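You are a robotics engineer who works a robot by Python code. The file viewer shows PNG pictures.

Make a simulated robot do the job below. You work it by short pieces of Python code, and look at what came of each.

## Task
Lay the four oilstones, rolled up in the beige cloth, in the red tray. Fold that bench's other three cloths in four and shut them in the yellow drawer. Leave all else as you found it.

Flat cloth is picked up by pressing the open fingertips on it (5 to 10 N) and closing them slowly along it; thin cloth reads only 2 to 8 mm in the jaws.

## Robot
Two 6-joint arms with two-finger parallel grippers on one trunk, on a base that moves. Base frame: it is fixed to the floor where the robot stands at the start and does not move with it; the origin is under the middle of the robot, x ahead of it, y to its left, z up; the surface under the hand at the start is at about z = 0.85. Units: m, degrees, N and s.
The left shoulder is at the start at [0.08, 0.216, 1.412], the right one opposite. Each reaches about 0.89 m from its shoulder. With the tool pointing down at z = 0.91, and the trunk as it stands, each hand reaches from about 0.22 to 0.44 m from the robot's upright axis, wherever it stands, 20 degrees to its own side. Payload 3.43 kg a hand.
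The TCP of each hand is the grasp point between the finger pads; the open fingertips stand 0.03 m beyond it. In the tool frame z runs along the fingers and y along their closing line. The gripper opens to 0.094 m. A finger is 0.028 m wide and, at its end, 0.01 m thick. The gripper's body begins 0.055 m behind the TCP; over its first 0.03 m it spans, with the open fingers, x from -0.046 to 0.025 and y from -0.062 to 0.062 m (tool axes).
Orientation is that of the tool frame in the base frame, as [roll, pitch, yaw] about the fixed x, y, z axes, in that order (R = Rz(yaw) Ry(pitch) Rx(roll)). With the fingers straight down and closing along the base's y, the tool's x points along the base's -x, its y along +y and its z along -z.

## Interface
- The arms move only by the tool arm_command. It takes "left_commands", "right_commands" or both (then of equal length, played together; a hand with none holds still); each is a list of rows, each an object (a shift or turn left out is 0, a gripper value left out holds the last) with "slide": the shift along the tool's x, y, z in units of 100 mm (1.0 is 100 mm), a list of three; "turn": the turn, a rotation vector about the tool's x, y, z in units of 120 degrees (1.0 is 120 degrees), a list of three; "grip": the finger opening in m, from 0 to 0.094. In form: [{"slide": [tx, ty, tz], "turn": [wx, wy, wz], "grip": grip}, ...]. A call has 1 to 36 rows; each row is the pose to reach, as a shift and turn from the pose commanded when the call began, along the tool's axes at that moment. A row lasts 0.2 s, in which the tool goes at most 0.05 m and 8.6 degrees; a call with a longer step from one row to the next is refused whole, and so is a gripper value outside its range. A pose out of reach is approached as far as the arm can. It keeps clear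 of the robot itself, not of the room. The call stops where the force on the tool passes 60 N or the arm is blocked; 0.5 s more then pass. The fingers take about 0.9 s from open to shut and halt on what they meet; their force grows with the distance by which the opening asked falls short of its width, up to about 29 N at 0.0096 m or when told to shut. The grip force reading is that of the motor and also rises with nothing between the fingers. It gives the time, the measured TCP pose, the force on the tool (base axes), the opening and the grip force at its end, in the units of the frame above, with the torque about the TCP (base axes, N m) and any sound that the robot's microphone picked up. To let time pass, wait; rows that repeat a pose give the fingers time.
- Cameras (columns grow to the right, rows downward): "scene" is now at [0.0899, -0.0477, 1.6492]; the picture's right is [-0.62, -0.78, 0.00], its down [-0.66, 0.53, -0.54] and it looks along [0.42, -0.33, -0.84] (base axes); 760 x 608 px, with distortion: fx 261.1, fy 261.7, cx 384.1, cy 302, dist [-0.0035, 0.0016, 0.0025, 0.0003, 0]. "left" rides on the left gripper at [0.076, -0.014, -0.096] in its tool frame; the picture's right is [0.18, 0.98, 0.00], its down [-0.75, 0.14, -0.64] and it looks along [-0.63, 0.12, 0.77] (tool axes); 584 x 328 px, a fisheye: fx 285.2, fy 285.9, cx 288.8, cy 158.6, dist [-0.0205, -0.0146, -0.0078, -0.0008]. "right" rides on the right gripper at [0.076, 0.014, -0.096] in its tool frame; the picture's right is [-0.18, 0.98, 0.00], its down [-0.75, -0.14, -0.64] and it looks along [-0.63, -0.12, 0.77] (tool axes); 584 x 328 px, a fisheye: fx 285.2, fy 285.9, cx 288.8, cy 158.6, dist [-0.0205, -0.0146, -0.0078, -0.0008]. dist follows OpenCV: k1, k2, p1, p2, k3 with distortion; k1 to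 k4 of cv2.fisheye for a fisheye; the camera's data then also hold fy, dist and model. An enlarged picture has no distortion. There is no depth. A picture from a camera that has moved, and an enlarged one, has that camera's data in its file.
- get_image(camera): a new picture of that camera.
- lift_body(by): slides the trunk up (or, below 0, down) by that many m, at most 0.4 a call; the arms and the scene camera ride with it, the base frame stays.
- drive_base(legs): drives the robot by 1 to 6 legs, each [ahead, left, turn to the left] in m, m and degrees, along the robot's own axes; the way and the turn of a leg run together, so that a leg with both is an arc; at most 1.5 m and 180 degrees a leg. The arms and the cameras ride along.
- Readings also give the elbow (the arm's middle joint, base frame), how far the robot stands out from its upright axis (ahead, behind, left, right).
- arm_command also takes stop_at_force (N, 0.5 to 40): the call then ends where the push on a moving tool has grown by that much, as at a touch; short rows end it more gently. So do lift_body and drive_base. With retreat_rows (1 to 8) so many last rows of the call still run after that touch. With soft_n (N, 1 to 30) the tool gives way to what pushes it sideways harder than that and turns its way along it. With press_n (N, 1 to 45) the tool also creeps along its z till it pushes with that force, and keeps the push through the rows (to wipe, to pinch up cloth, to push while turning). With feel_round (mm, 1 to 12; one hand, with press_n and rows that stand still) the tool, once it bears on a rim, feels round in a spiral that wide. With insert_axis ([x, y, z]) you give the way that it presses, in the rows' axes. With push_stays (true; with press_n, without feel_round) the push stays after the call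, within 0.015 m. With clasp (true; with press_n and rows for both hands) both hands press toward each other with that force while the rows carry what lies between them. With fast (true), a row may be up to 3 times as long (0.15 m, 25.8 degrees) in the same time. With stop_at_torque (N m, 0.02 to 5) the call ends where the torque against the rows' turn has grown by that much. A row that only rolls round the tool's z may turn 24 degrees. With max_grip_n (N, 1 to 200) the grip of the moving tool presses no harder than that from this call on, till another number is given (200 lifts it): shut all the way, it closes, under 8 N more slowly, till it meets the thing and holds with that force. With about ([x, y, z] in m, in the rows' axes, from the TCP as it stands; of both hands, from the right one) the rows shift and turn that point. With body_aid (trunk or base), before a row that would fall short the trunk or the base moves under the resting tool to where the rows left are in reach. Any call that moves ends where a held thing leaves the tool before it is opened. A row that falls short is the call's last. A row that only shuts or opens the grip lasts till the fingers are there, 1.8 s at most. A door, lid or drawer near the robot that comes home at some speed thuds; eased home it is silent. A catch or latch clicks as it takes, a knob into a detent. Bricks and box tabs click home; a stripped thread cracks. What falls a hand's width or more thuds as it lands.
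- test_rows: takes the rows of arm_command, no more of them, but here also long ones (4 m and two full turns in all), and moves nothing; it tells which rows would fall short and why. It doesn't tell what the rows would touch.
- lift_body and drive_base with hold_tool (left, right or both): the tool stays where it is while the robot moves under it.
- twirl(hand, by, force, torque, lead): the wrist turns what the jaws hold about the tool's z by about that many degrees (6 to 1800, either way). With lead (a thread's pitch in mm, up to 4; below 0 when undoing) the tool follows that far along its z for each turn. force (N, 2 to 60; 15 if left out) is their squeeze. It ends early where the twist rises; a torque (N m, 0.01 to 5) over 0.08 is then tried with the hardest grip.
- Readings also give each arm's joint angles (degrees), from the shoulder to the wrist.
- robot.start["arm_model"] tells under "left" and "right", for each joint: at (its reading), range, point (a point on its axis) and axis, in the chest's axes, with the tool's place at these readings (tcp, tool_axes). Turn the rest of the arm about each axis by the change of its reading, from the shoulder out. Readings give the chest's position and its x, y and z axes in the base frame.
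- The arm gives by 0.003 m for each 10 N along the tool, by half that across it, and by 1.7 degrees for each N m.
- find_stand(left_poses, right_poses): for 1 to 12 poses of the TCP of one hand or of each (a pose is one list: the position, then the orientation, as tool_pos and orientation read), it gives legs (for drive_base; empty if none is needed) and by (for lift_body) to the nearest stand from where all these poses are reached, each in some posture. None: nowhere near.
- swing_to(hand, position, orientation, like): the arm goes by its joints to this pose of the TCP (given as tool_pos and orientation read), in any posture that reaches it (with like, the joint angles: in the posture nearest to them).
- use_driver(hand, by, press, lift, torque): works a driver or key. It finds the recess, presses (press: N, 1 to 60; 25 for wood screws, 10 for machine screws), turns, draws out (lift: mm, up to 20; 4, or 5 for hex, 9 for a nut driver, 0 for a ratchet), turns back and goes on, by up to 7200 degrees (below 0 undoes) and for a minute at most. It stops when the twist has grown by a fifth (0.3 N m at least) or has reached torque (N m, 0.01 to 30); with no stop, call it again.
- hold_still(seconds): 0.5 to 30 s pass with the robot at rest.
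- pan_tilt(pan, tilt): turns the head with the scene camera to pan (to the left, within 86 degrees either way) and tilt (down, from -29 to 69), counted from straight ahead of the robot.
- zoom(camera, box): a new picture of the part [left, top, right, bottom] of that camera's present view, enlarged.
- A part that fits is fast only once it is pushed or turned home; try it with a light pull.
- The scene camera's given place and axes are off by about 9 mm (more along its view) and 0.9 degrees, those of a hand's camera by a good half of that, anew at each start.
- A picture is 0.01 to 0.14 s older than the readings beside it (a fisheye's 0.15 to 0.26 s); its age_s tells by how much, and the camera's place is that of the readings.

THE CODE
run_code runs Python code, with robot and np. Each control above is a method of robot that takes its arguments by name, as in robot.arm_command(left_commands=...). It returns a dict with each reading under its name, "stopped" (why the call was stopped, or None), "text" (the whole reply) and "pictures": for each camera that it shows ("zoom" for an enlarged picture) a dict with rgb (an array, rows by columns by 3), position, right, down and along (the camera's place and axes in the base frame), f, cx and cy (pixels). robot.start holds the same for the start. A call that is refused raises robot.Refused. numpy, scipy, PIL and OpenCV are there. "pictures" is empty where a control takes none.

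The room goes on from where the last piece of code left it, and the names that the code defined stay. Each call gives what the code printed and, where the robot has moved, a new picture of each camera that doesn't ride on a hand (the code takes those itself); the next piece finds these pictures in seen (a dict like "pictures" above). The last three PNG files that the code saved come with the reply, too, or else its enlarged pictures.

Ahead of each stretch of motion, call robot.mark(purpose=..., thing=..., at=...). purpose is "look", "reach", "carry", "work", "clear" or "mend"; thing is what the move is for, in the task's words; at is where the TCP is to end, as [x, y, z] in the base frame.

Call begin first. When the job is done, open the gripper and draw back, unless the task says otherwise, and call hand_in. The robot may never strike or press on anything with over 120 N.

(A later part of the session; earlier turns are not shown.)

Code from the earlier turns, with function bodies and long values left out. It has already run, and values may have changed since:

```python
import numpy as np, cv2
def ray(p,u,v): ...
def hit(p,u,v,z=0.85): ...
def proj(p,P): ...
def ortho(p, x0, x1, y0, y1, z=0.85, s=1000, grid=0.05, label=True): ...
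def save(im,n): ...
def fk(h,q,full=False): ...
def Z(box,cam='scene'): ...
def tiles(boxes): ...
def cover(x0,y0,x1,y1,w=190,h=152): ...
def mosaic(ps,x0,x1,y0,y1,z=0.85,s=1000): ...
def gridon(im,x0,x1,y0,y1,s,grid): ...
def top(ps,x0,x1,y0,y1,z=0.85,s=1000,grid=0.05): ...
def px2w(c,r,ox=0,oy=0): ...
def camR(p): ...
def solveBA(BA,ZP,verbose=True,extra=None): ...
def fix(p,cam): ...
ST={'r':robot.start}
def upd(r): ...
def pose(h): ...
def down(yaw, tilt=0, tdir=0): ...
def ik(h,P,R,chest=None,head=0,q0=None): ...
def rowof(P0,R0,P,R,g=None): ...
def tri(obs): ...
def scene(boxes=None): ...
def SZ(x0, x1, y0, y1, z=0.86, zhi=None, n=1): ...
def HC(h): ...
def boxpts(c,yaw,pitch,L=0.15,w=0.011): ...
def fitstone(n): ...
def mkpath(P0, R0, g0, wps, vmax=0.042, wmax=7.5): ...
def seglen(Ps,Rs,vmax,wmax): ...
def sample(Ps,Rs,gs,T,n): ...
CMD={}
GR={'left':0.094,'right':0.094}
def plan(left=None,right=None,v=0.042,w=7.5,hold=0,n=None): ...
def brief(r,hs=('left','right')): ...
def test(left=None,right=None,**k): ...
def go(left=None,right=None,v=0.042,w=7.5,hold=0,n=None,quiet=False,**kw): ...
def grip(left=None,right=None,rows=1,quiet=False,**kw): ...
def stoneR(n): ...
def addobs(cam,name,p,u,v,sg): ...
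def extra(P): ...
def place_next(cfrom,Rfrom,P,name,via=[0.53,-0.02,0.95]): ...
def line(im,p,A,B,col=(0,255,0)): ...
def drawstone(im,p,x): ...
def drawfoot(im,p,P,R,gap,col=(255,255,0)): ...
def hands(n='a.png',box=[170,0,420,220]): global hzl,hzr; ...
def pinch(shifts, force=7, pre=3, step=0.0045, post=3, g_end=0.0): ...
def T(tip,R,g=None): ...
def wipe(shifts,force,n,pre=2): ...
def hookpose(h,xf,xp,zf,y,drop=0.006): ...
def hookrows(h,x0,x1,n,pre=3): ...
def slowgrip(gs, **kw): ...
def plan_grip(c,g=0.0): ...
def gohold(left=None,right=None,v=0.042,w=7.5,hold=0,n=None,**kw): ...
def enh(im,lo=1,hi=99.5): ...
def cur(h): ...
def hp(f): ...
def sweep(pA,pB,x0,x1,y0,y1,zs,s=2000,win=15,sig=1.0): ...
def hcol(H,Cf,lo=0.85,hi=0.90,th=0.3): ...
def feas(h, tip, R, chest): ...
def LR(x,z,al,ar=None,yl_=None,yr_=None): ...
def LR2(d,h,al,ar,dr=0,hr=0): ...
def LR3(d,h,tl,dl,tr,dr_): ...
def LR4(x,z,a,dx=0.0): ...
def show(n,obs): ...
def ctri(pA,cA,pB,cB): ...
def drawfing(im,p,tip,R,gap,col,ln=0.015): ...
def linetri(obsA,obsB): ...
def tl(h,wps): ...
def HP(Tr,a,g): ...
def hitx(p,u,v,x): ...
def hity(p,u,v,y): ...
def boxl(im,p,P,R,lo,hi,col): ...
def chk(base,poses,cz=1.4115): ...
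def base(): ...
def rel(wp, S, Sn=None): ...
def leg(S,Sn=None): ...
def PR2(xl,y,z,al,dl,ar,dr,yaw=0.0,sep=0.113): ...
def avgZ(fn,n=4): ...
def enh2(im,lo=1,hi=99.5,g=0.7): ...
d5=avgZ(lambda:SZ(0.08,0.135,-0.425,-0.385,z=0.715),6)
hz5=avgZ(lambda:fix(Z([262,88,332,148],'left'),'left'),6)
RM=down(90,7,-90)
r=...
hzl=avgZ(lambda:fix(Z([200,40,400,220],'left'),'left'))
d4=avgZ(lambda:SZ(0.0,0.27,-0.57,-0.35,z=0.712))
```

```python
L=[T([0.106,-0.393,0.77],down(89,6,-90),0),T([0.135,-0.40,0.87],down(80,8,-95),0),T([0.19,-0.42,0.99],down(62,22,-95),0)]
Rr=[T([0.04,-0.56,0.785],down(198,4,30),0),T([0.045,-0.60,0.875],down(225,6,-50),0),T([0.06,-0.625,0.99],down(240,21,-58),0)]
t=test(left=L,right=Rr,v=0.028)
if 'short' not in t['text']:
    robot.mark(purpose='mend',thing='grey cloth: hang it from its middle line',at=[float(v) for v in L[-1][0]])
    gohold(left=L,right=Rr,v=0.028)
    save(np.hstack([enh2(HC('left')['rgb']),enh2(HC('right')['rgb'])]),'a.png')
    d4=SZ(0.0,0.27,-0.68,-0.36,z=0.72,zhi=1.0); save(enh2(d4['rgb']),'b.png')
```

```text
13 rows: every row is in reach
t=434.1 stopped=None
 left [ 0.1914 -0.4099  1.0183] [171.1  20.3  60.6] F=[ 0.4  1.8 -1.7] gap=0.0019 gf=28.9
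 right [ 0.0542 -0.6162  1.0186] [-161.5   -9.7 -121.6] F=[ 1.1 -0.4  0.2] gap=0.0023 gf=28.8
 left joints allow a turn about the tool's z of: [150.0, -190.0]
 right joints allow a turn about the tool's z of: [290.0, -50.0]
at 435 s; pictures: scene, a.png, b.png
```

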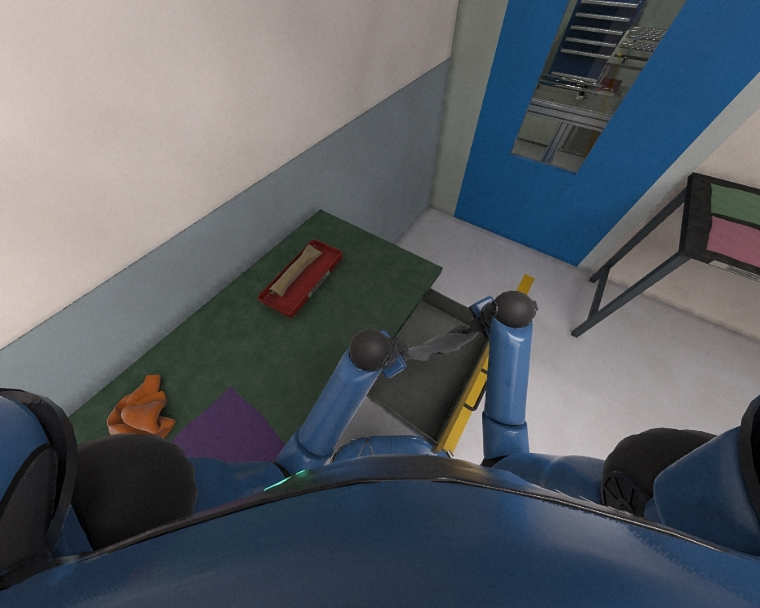

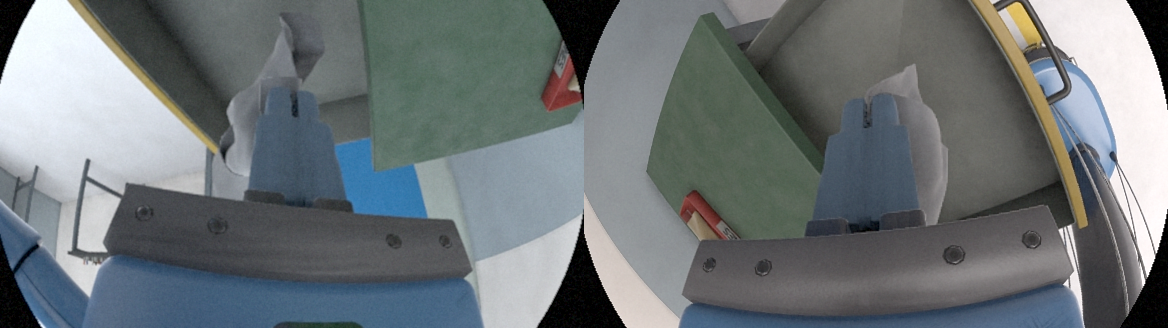

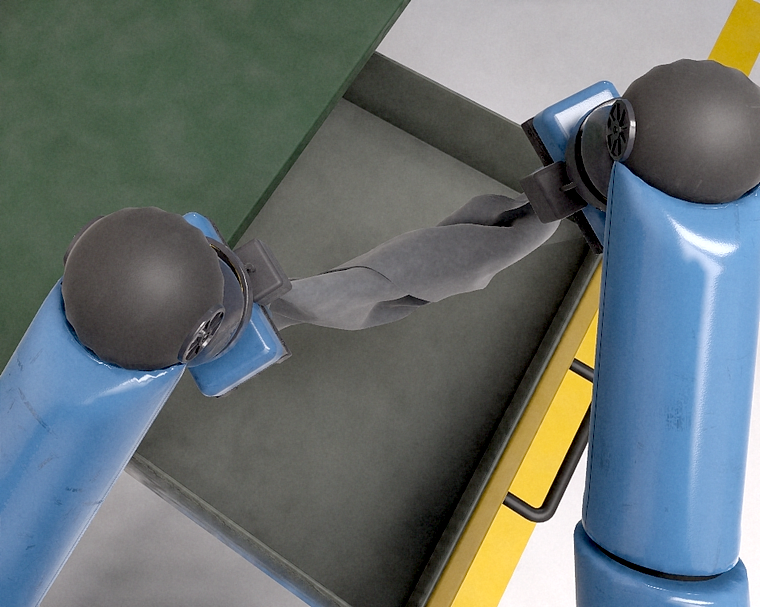

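```python
hzl=avgZ(lambda:fix(Z([170,0,390,220],'left'),'left')); hzr=avgZ(lambda:fix(Z([220,30,420,240],'right'),'right'))
save(np.hstack([enh2(hzl['rgb']),enh2(hzr['rgb'])]),'a.png')
d4=avgZ(lambda:fix(Z([398,308,482,372],'scene'),'scene')); save(enh2(d4['rgb']),'b.png')
```

```text
at 435 s; pictures: a.png, b.png
```

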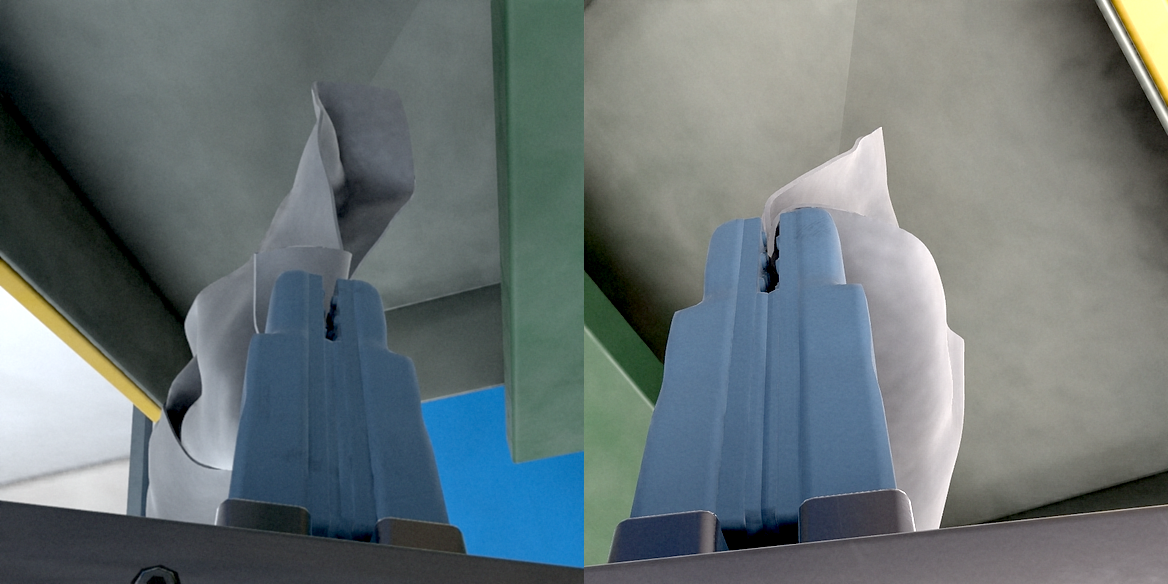

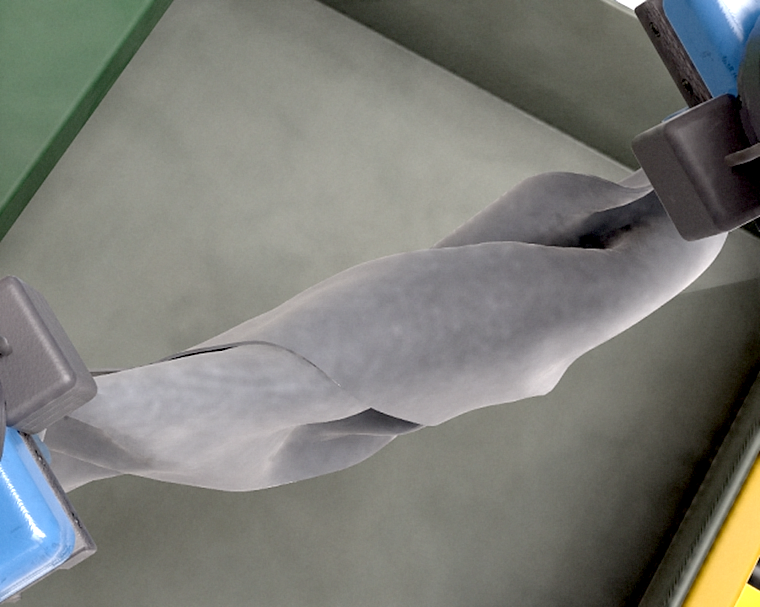

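```python
L=[T([0.195,-0.425,1.015],down(62,26,-95),0),T([0.175,-0.455,1.06],down(60,34,-100),0)]
Rr=[T([0.052,-0.635,0.96],down(240,16,-58),0),T([0.068,-0.60,0.862],down(238,8,30),0)]
t=test(left=L,right=Rr,v=0.03)
if 'short' not in t['text']:
    robot.mark(purpose='mend',thing='grey cloth: let the draped half fall',at=[float(v) for v in L[-1][0]])
    gohold(left=L,right=Rr,v=0.03)
    hzl=avgZ(lambda:fix(Z([150,0,410,220],'left'),'left')); hzr=avgZ(lambda:fix(Z([180,0,440,240],'right'),'right'))
    save(np.hstack([enh2(hzl['rgb']),enh2(hzr['rgb'])]),'a.png')
    d4=avgZ(lambda:fix(Z([390,300,490,380],'scene'),'scene')); save(enh2(d4['rgb']),'b.png')
```

```text
6 rows: every row is in reach
t=436.8 stopped=None
 left [ 0.1773 -0.4392  1.0844] [167.2  31.6  56.2] F=[-0.6  1.6 -3.3] gap=0.0019 gf=28.9
 right [ 0.0646 -0.6018  0.8915] [-176.3    6.9 -121.8] F=[1.2 0.4 0.4] gap=0.0023 gf=28.7
 left joints allow a turn about the tool's z of: [140.0, -190.0]
 right joints allow a turn about the tool's z of: [290.0, -50.0]
at 438 s; pictures: scene, a.png, b.png
```

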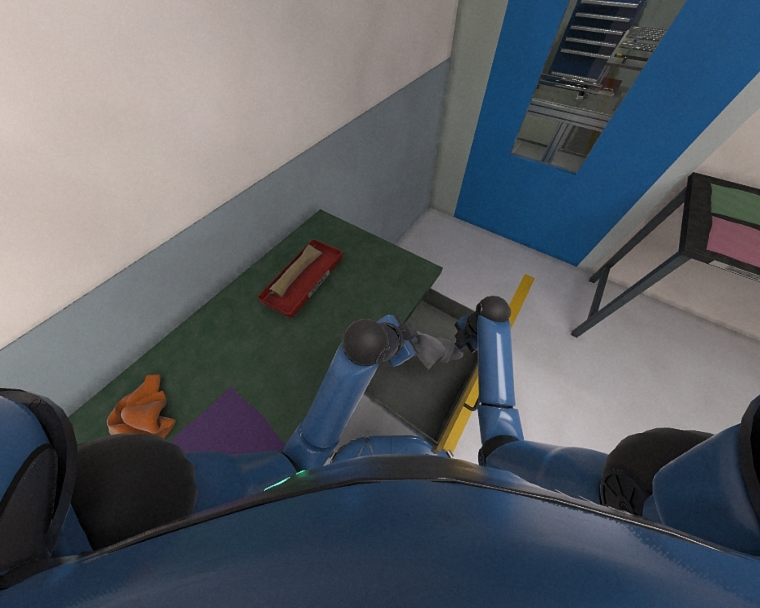

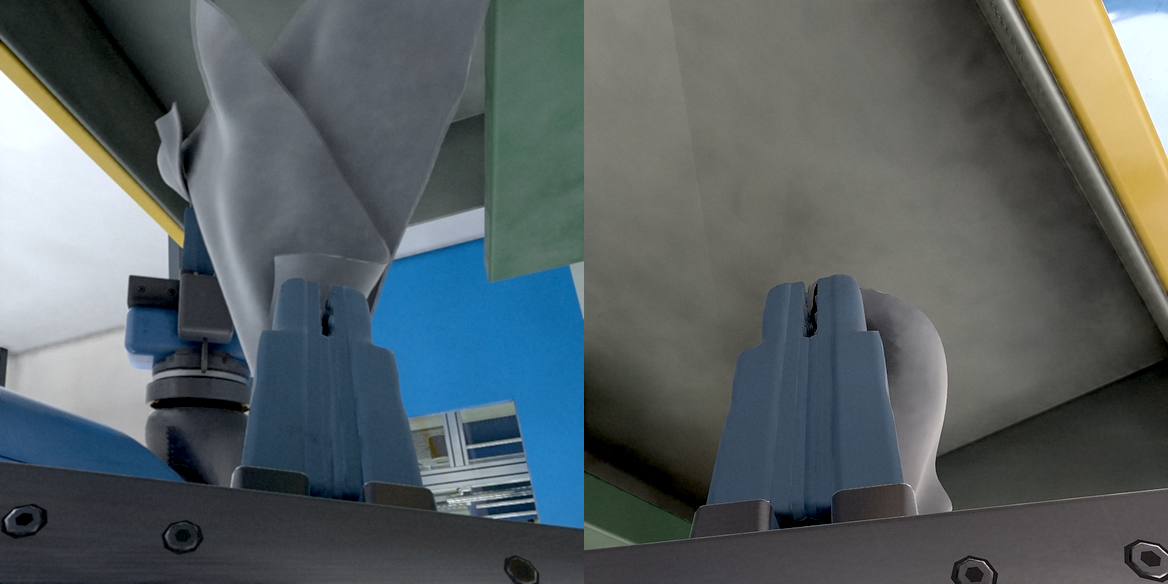

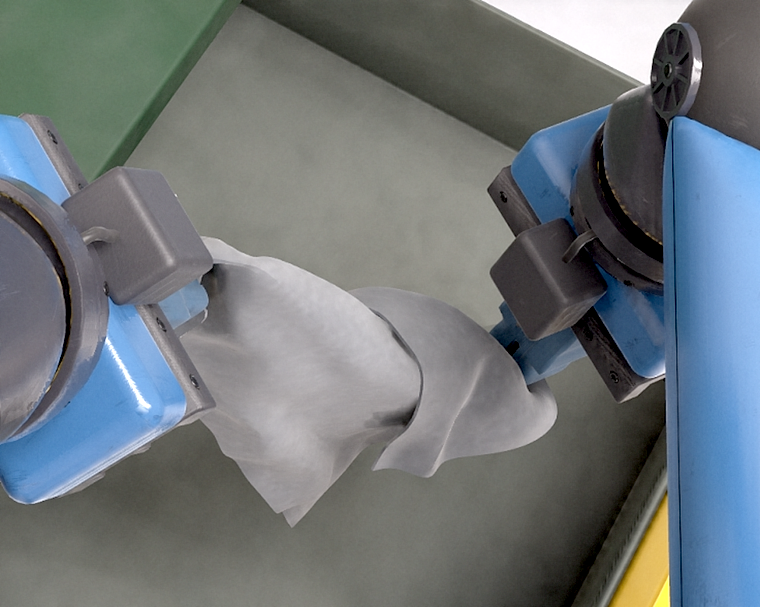

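```python
robot.mark(purpose='mend',thing='grey cloth: let it unwind',at=[0.04,-0.62,0.94])
grip(right=0.035,quiet=True)
Rr=[T([0.04,-0.62,0.905],down(238,14,30),0.04)]
go(right=Rr,v=0.025)
hzl=avgZ(lambda:fix(Z([130,0,450,220],'left'),'left')); r=HC('right')
save(np.hstack([enh2(hzl['rgb'])]),'a.png'); save(enh2(r['rgb']),'c.png')
d4=avgZ(lambda:fix(Z([360,300,470,400],'scene'),'scene')); save(enh2(d4['rgb']),'b.png')
```

```text
t=440.5 stopped=None
 right [ 0.0334 -0.6237  0.9339] [-173.5   12.4 -121.2] F=[ 1.2 -0.6  0.8] gap=0.0391 gf=0.1
 right joints allow a turn about the tool's z of: [290.0, -50.0]
at 445 s; pictures: scene, a.png, c.png, b.png
```

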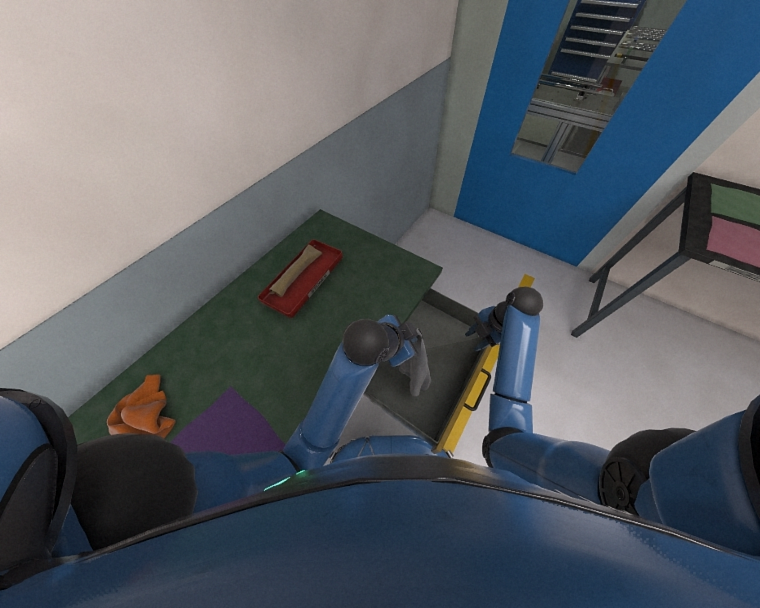

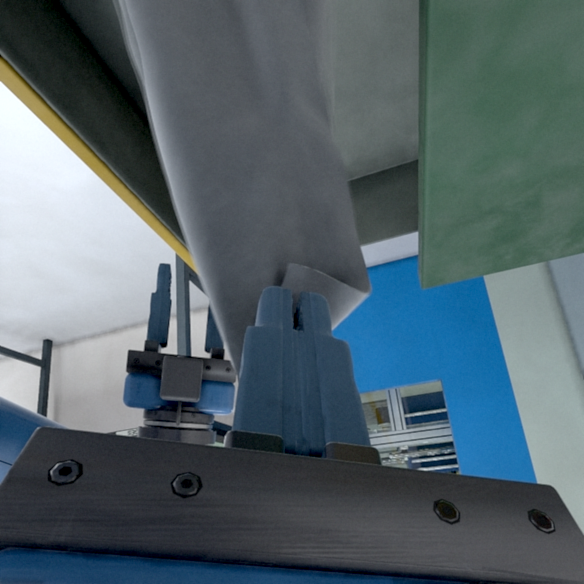

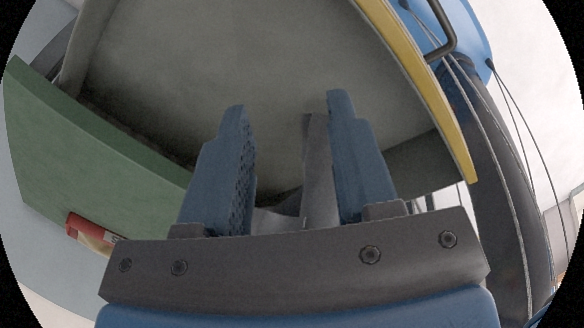

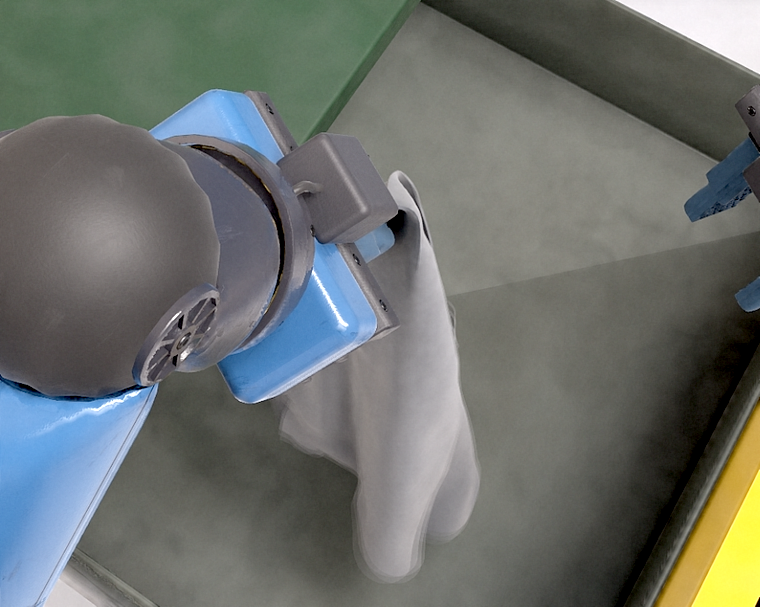

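```python
L=[T([0.25,-0.45,1.10],down(54,36,-85),0),T([0.36,-0.42,1.085],down(46,33,-68),0),T([0.46,-0.37,1.00],down(38,22,-52),0),T([0.53,-0.32,0.92],down(34,7,-40),0),T([0.575,-0.29,0.875],down(32,2,-30),0)]
t=test(left=L,v=0.03)
if 'short' not in t['text']:
    robot.mark(purpose='mend',thing='grey cloth: back onto the bench',at=[float(v) for v in L[-1][0]])
    gohold(left=L,v=0.03)
    g3=SZ(0.24,0.64,-0.52,-0.20,z=0.86); save(enh(g3['rgb']),'a.png'); save(top(g3,0.24,0.64,-0.52,-0.20,z=0.856,s=2000),'c.png')
    save(enh(HC('left')['rgb']),'b.png')
```

```text
19 rows: every row is in reach
t=450.6 stopped=None
 left [ 0.5744 -0.29    0.9049] [178.5  -1.1  31.9] F=[1.5 3.  0.1] gap=0.0019 gf=28.6
 left joints allow a turn about the tool's z of: [50.0, -280.0]
at 451 s; pictures: scene, a.png, c.png, b.png
```

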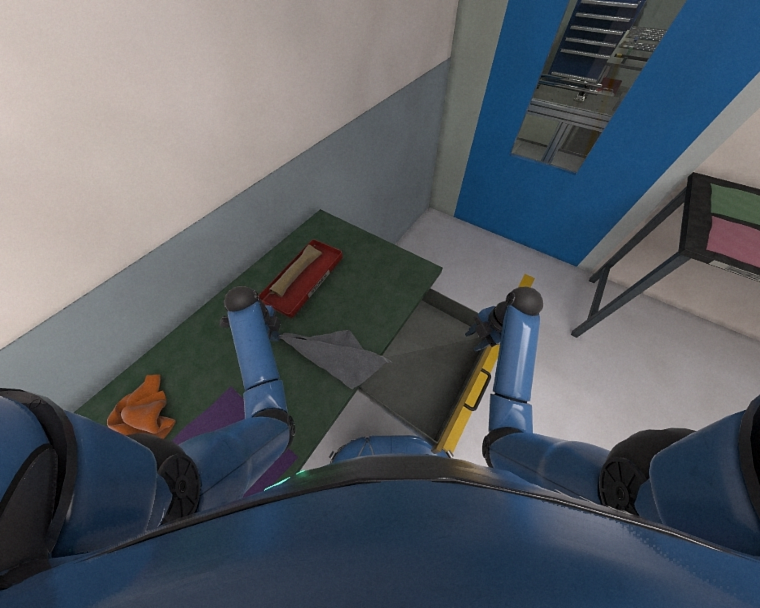

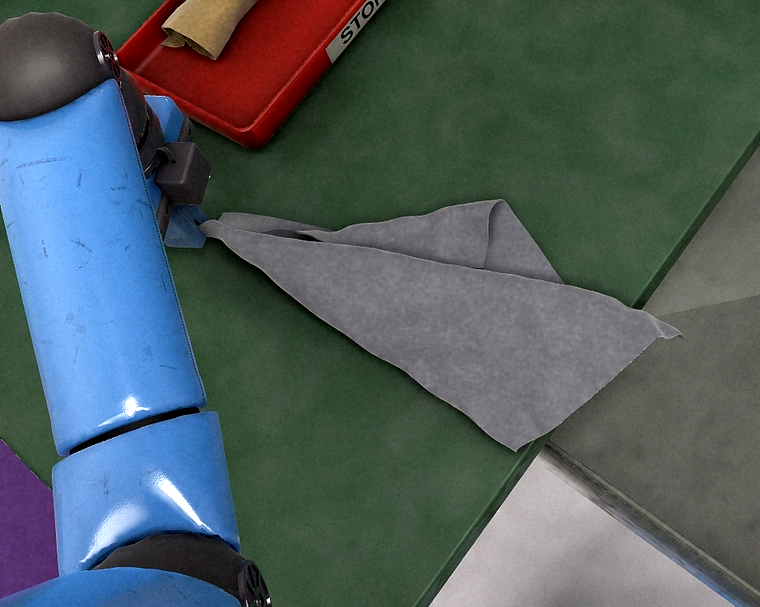

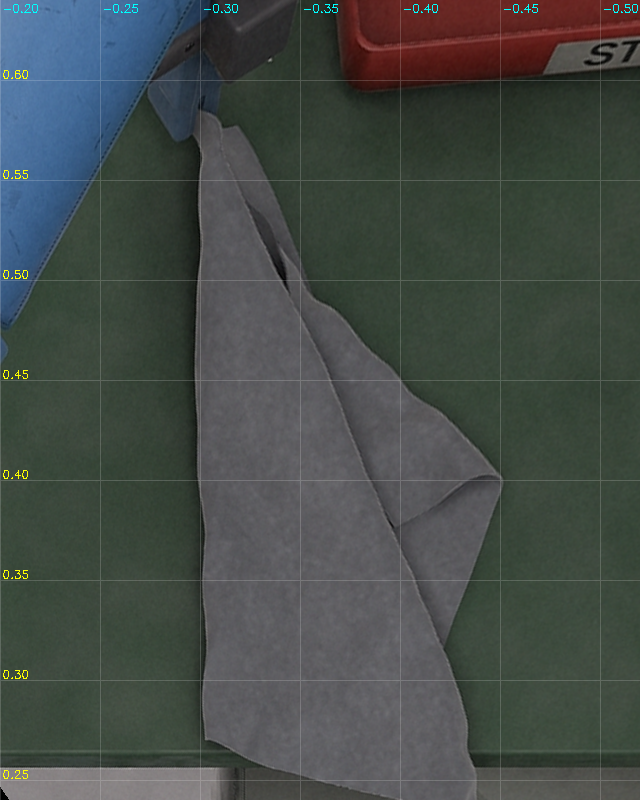

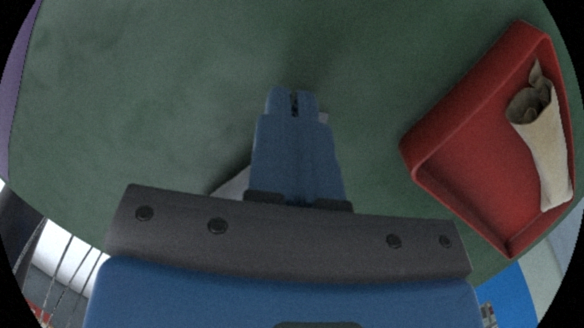

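```python
Rp=hit(g3,515,449,0.853); print(Rp)
RRr=down(180,5,0)
tgt=T([0.285,-0.305,0.852],down(180,2,0),0.024)
hv=T([0.275,-0.31,0.895],RRr,0.026)
Rr=[T([0.12,-0.50,0.925],down(215,10,15),0.03),T([0.22,-0.37,0.915],down(190,7,5),0.026),hv]
t2=test(right=Rr+[tgt])
if 'short' not in t2['text']:
    robot.mark(purpose='reach',thing='grey cloth, other end of its middle line',at=[float(v) for v in hv[0]])
    go(right=Rr)
    hzr=fix(Z([190,20,400,220],'right'),'right'); save(enh(hzr['rgb']),'a.png')
    g4=SZ(0.23,0.36,-0.38,-0.26,z=0.853); save(enh(g4['rgb']),'b.png')
```

```text
[ 0.272  -0.3043  0.853 ]
12 rows: every row is in reach
t=453.2 stopped=None
 right [ 0.2722 -0.3098  0.9256] [179.9   4.7 179.9] F=[ 2.2  1.  -0.2] gap=0.0255 gf=0.1
 right joints allow a turn about the tool's z of: [170.0, -170.0]
at 453 s; pictures: scene, a.png, b.png
```

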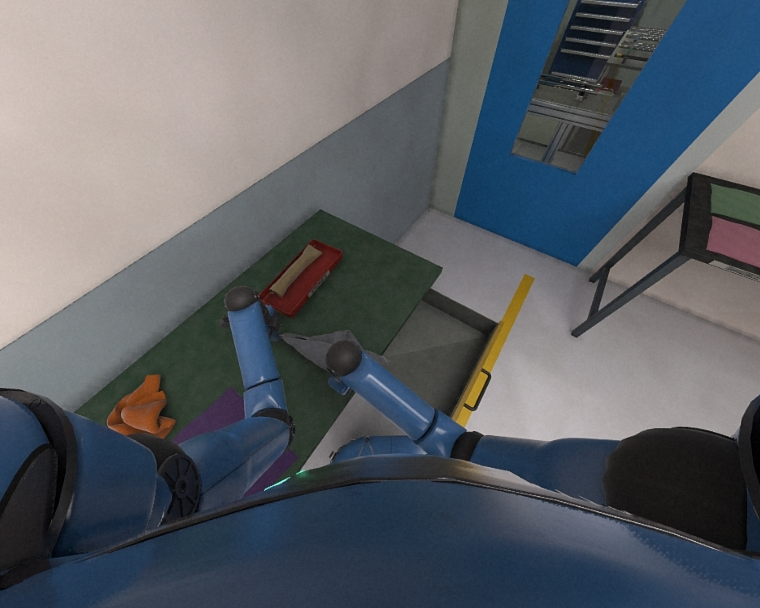

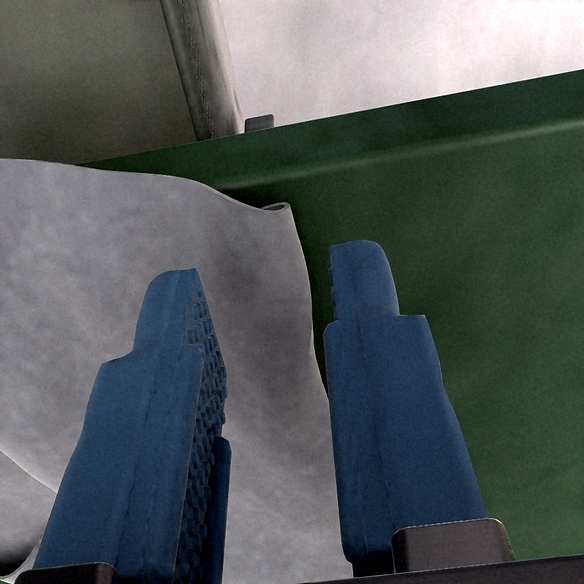

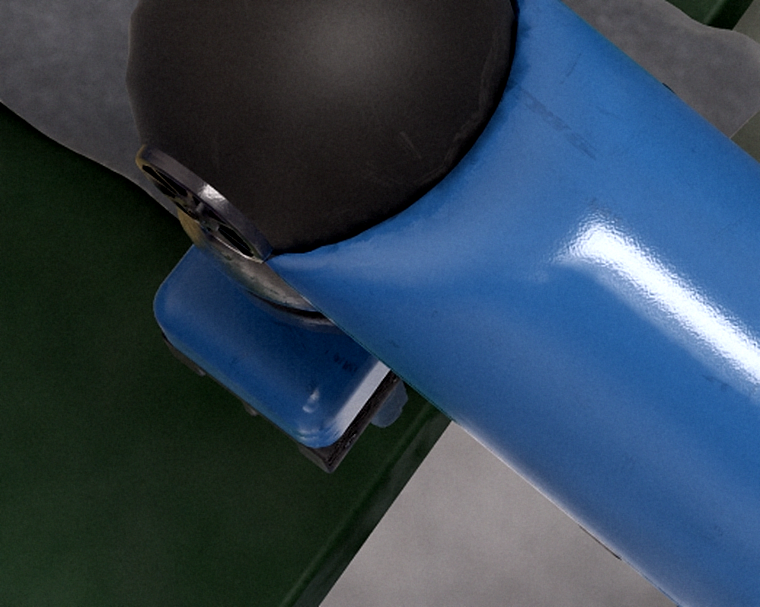

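```python
for uv in [(288,205),(297,240),(310,280),(314,340),(325,390)]: print(uv,hit(hzr,*uv,0.853),hit(hzr,*uv,0.857))
Rp=hit(hzr,288,205,0.853); ys=hit(hzr,308,275,0.854)[1]
RRr=down(182,4,-90); tp=np.array([Rp[0]+0.015,ys-0.0055,0.855])
robot.mark(purpose='reach',thing='grey cloth, other end of its middle line',at=[float(v) for v in T(tp,RRr)[0]])
go(right=[T(tp+[0,0,0.012],RRr,0.0255),T(tp,RRr,0.0255)],v=0.02)
pinch({'right':[0,-0.011,0]},force=6,pre=1,step=0.005,post=1)
hzr=fix(Z([220,40,350,170],'right'),'right'); save(enh(hzr['rgb']),'a.png')
```

```text
(288, 205) [ 0.2719 -0.304   0.853 ] [ 0.2697 -0.3037  0.857 ]
(297, 240) [ 0.2823 -0.3033  0.853 ] [ 0.2799 -0.3031  0.857 ]
(310, 280) [ 0.2954 -0.3017  0.853 ] [ 0.2927 -0.3016  0.857 ]
(314, 340) [ 0.3169 -0.3037  0.853 ] [ 0.3136 -0.3034  0.857 ]
(325, 390) [ 0.338  -0.3031  0.853 ] [ 0.3342 -0.3029  0.857 ]
t=454.3 stopped=None
 right [ 0.2857 -0.3055  0.8952] [-176.3    0.3 -178.1] F=[ 1.7 -0.7  1.2] gap=0.0255 gf=0.1
 right hand out of reach, approached as far as the arm can: row 3 (row 3: the arm would meet the robot's body; short by 0.004 m and 1.0 degrees)
 right joints allow a turn about the tool's z of: [170.0, -170.0]
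t=456.4 stopped=None
 right [ 0.286  -0.3165  0.8868] [-176.4    0.3 -178.1] F=[-0.1  1.5  3.5] gap=0.0030 gf=7.6
 right joints allow a turn about the tool's z of: [170.0, -170.0]
at 456 s; pictures: scene, a.png
```

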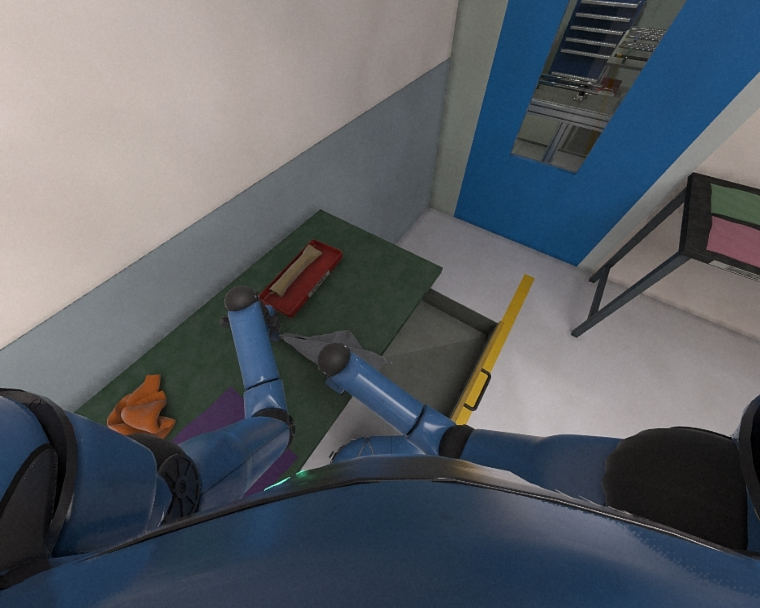

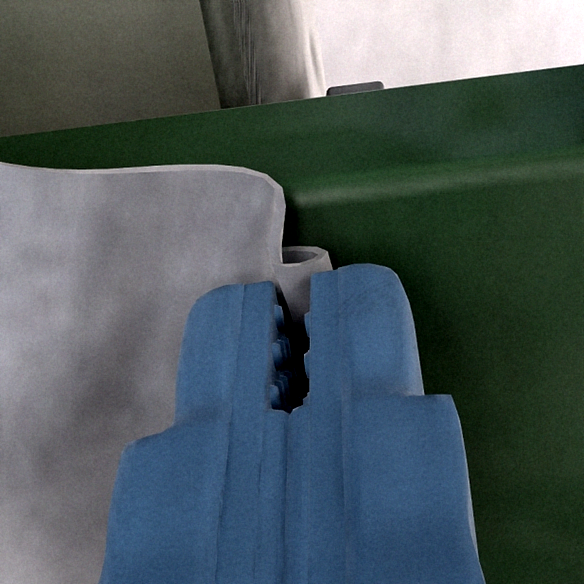

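```python
for tl_,td in ((4,-90),(5.5,-135),(2,-90),(7,-150),(0,0)):
    Rt=down(182,tl_,td)
    c,_=plan(right=[T(tp+[0.004,0.001,0.006],Rt,0.0255),T(tp+[0.004,0.001,-0.005],Rt,0.0255)],v=0.02); print(tl_,td,robot.test_rows(**c)['text'][:130])
print(ST['r']['right_joint angles'])
```

```text
4 -90 right hand would fall short: row 3 (row 3: the arm would meet the robot's body; short by 0.007 m and 0.0 degrees; no clear posture
5.5 -135 right hand would fall short: row 3 (row 3: the arm would meet the robot's body; short by 0.004 m and 0.0 degrees; no clear posture
2 -90 every row is in reach
7 -150 every row is in reach
0 0 every row is in reach
[-55.4, 9.6, 0.0, 92.4, -3.7, -101.6, -2.5]
at 456 s; pictures: scene
```

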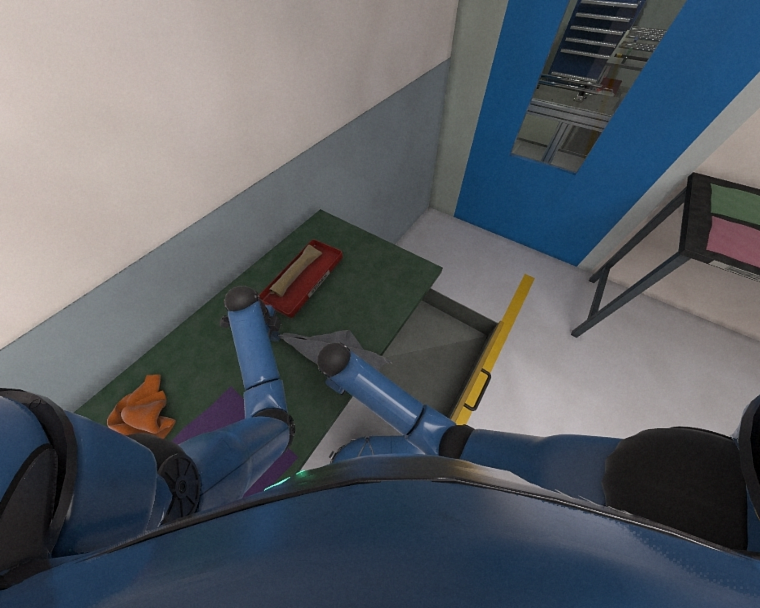

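```python
RRr=down(182,1.5,-90)
robot.mark(purpose='mend',thing='grey cloth, other end of its middle line',at=[0.289,-0.312,0.895])
go(right=[T([0.288,-0.314,0.866],RRr,0.0255)],n=3)
hzr=fix(Z([200,40,380,200],'right'),'right'); save(enh(hzr['rgb']),'a.png')
```

```text
t=457.2 stopped=None
 right [ 0.2876 -0.3136  0.8953] [-178.5    0.1 -178.1] F=[2.3 1.5 0.2] gap=0.0255 gf=0.1
 right joints allow a turn about the tool's z of: [170.0, -170.0]
at 457 s; pictures: scene, a.png
```

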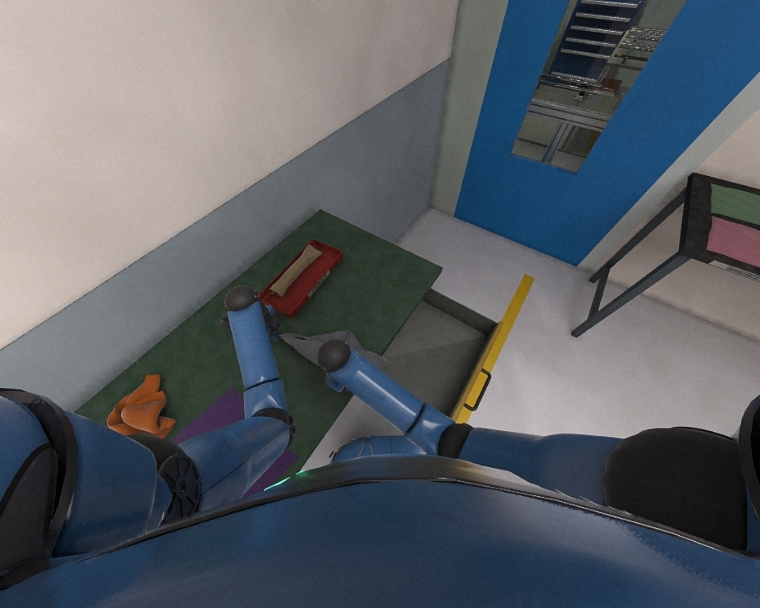

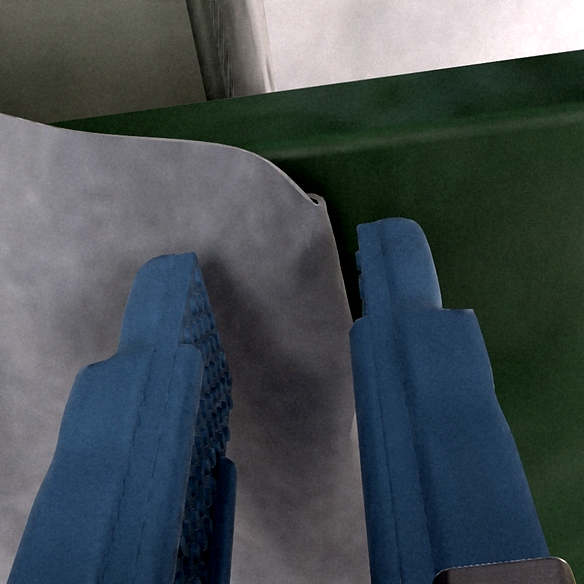

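```python
for uv in [(324,198),(332,235),(342,280),(350,320)]: print(uv,hit(hzr,*uv,0.853))
Rp=hit(hzr,324,198,0.853); ys=hit(hzr,338,262,0.854)[1]
def pinch2(shifts,gs,force=6,pre=2,post=2):
    # gs: the openings, one a row; a small creep along x keeps every row a moving row
    c={}; n=len(gs)
    for h,sh in shifts.items():
        P0,R0=cur(h); rows=[{'slide':[0,0,0]} for _ in range(pre)]
        for i,g in enumerate(list(gs)+[0.0]*post):
            fs=np.clip((i+0.3)/n,0,1); rows.append(rowof(P0,R0,P0+np.array(sh)*fs,R0,g))
        c[h+'_commands']=rows
    r=upd(robot.arm_command(**c,press_n=force))
    for h in shifts: GR[h]=0.0; CMD.pop(h,None)
    brief(r,list(shifts)); return r
tp=np.array([Rp[0]+0.015,ys-0.0075,0.8555]); print(tp)
robot.mark(purpose='reach',thing='grey cloth, other end of its middle line',at=[float(v) for v in T(tp,RRr)[0]])
r=go(right=[T(tp,RRr,0.0255)],v=0.02)
if 'short' not in r['text']:
    pinch2({'right':[0,-0.011,0]},[0.021,0.0165,0.012,0.007,0.0])
hzr=fix(Z([220,40,350,170],'right'),'right'); save(enh(hzr['rgb']),'a.png')
```

```text
(324, 198) [ 0.2731 -0.3055  0.853 ]
(332, 235) [ 0.2804 -0.3049  0.853 ]
(342, 280) [ 0.2898 -0.3041  0.853 ]
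(350, 320) [ 0.2989 -0.3035  0.853 ]
[ 0.2881 -0.3119  0.8555]
t=458.0 stopped=None
 right [ 0.2878 -0.3116  0.8845] [-178.5    0.1 -178.1] F=[0.6 0.8 1.2] gap=0.0255 gf=0.0
 right joints allow a turn about the tool's z of: [170.0, -170.0]
t=460.1 stopped=None
 right [ 0.2889 -0.3222  0.8822] [-178.8    0.  -178. ] F=[3.  0.8 4.7] gap=0.0080 gf=4.3
 right joints allow a turn about the tool's z of: [170.0, -160.0]
at 460 s; pictures: scene, a.png
```

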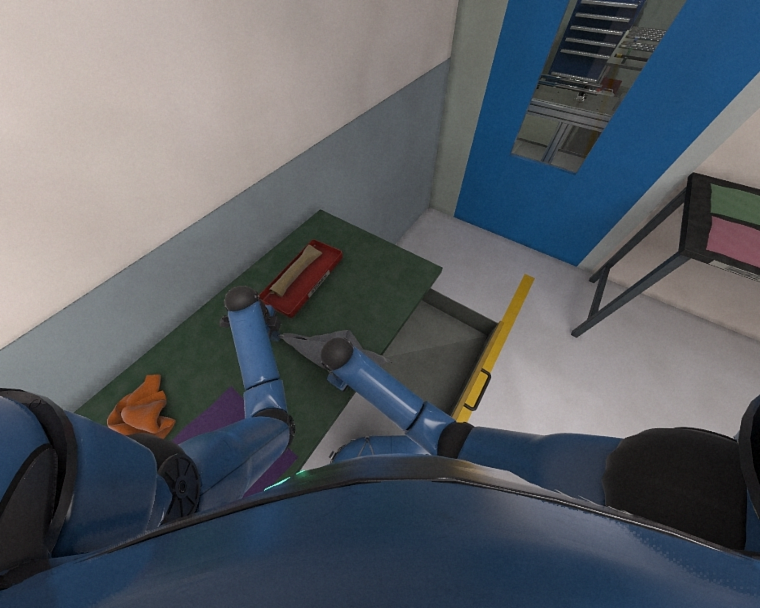

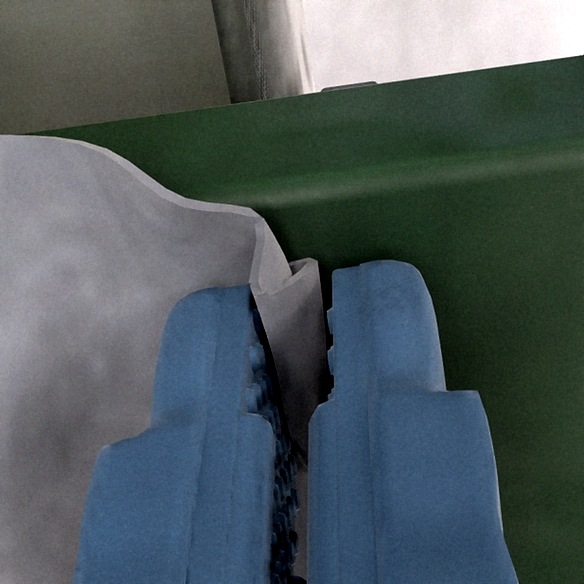

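```python
grip(right=0.0)
hzr=fix(Z([220,40,350,170],'right'),'right'); save(enh(hzr['rgb']),'a.png')
```

```text
t=460.4 stopped=None
 right [ 0.2889 -0.3223  0.8822] [-178.8    0.  -178. ] F=[2.8 0.8 4.6] gap=0.0080 gf=4.9
 right joints allow a turn about the tool's z of: [170.0, -160.0]
at 461 s; pictures: scene, a.png
```

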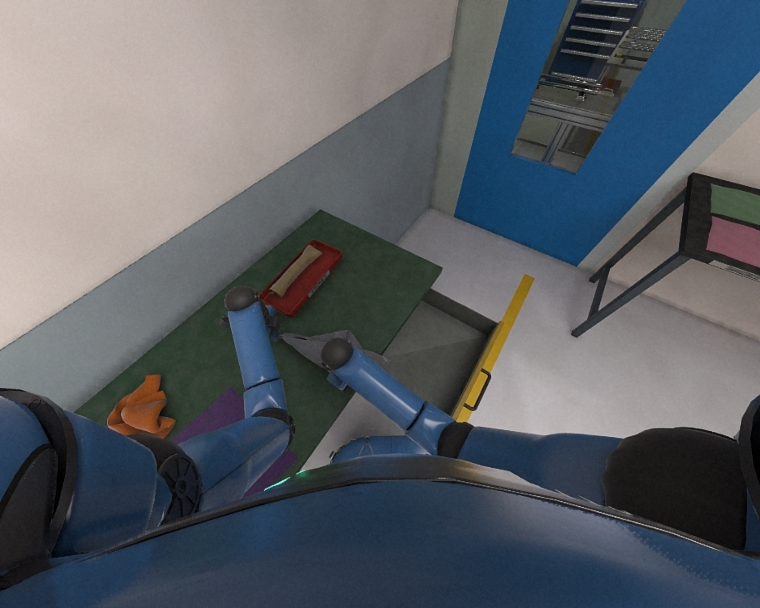

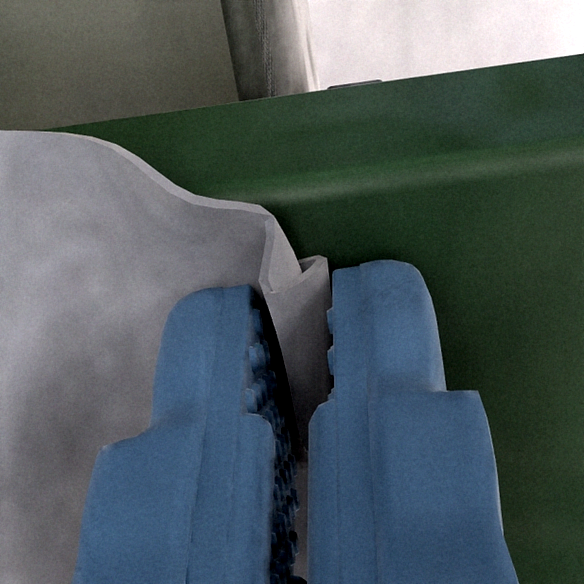

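```python
r=upd(robot.arm_command(right_commands=[{'grip':0.0045},{'grip':0.0}])); GR['right']=0.0; brief(r,['right'])
hzr=fix(Z([220,40,350,170],'right'),'right'); save(enh(hzr['rgb']),'a.png')
```

```text
t=462.2 stopped=None
 right [ 0.2891 -0.3221  0.8829] [-178.7    0.  -178.1] F=[2.9 0.2 0.2] gap=0.0027 gf=29.4
 right joints allow a turn about the tool's z of: [170.0, -160.0]
at 462 s; pictures: scene, a.png
```

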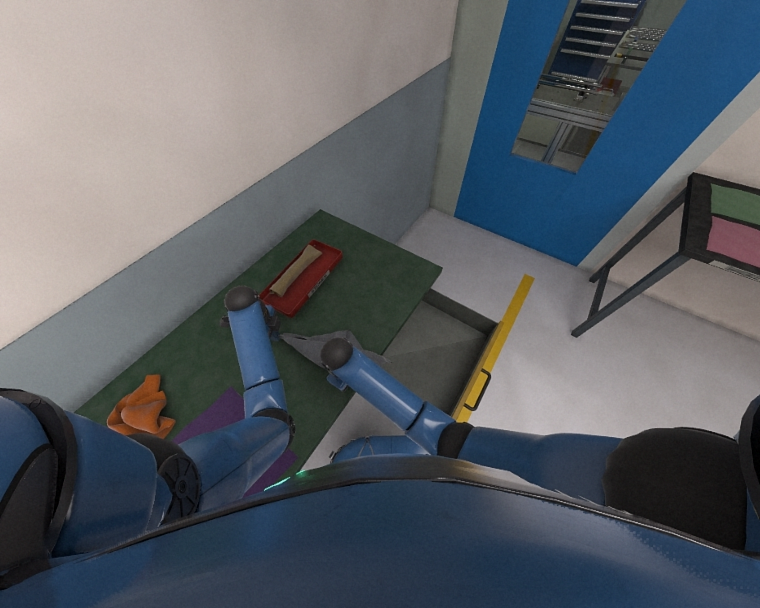

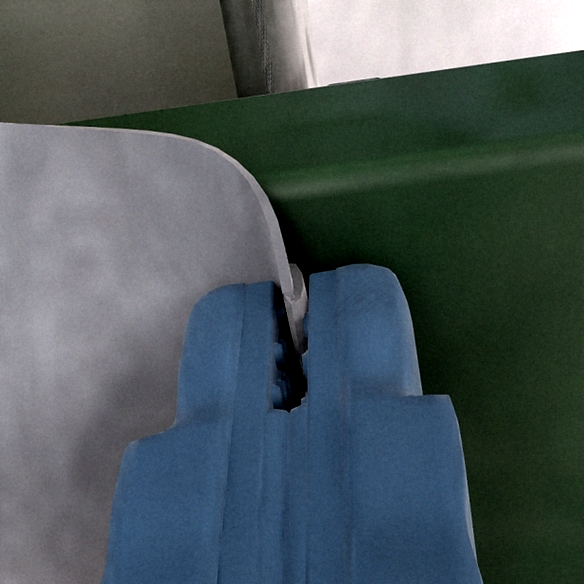

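```python
L=[T([0.573,-0.325,0.915],down(24,5,-45),0),T([0.569,-0.41,0.985],down(10,18,-55),0),T([0.565,-0.49,1.035],down(2,27,-60),0)]
Rr=[T([0.291,-0.352,0.90],down(182,3,-40),0),T([0.287,-0.425,0.98],down(181,18,-30),0),T([0.283,-0.495,1.035],down(180,28,-35),0)]
t=test(left=L,right=Rr,v=0.028)
if 'short' not in t['text']:
    robot.mark(purpose='work',thing='grey cloth: first fold, by its middle line',at=[float(v) for v in L[-1][0]])
    gohold(left=L,right=Rr,v=0.028)
    g3=SZ(0.24,0.62,-0.56,-0.40,z=0.85,zhi=1.04); save(enh(g3['rgb']),'a.png')
    hzl=fix(Z([130,0,450,220],'left'),'left'); hzr=fix(Z([130,0,450,220],'right'),'right')
    save(np.hstack([enh(hzl['rgb']),enh(hzr['rgb'])]),'b.png')
```

```text
11 rows: every row is in reach
t=464.9 stopped=None
 left [ 0.5577 -0.4781  1.0619] [155.8 -12.3   4.8] F=[ 0.7  0.8 -1.2] gap=0.0015 gf=29.0
 right [ 0.2703 -0.4868  1.0594] [-163.    22.5 -176.4] F=[1.6 0.3 0.3] gap=0.0023 gf=29.1
 left joints allow a turn about the tool's z of: [40.0, -290.0]
 right joints allow a turn about the tool's z of: [190.0, -140.0]
at 467 s; pictures: scene, a.png, b.png
```

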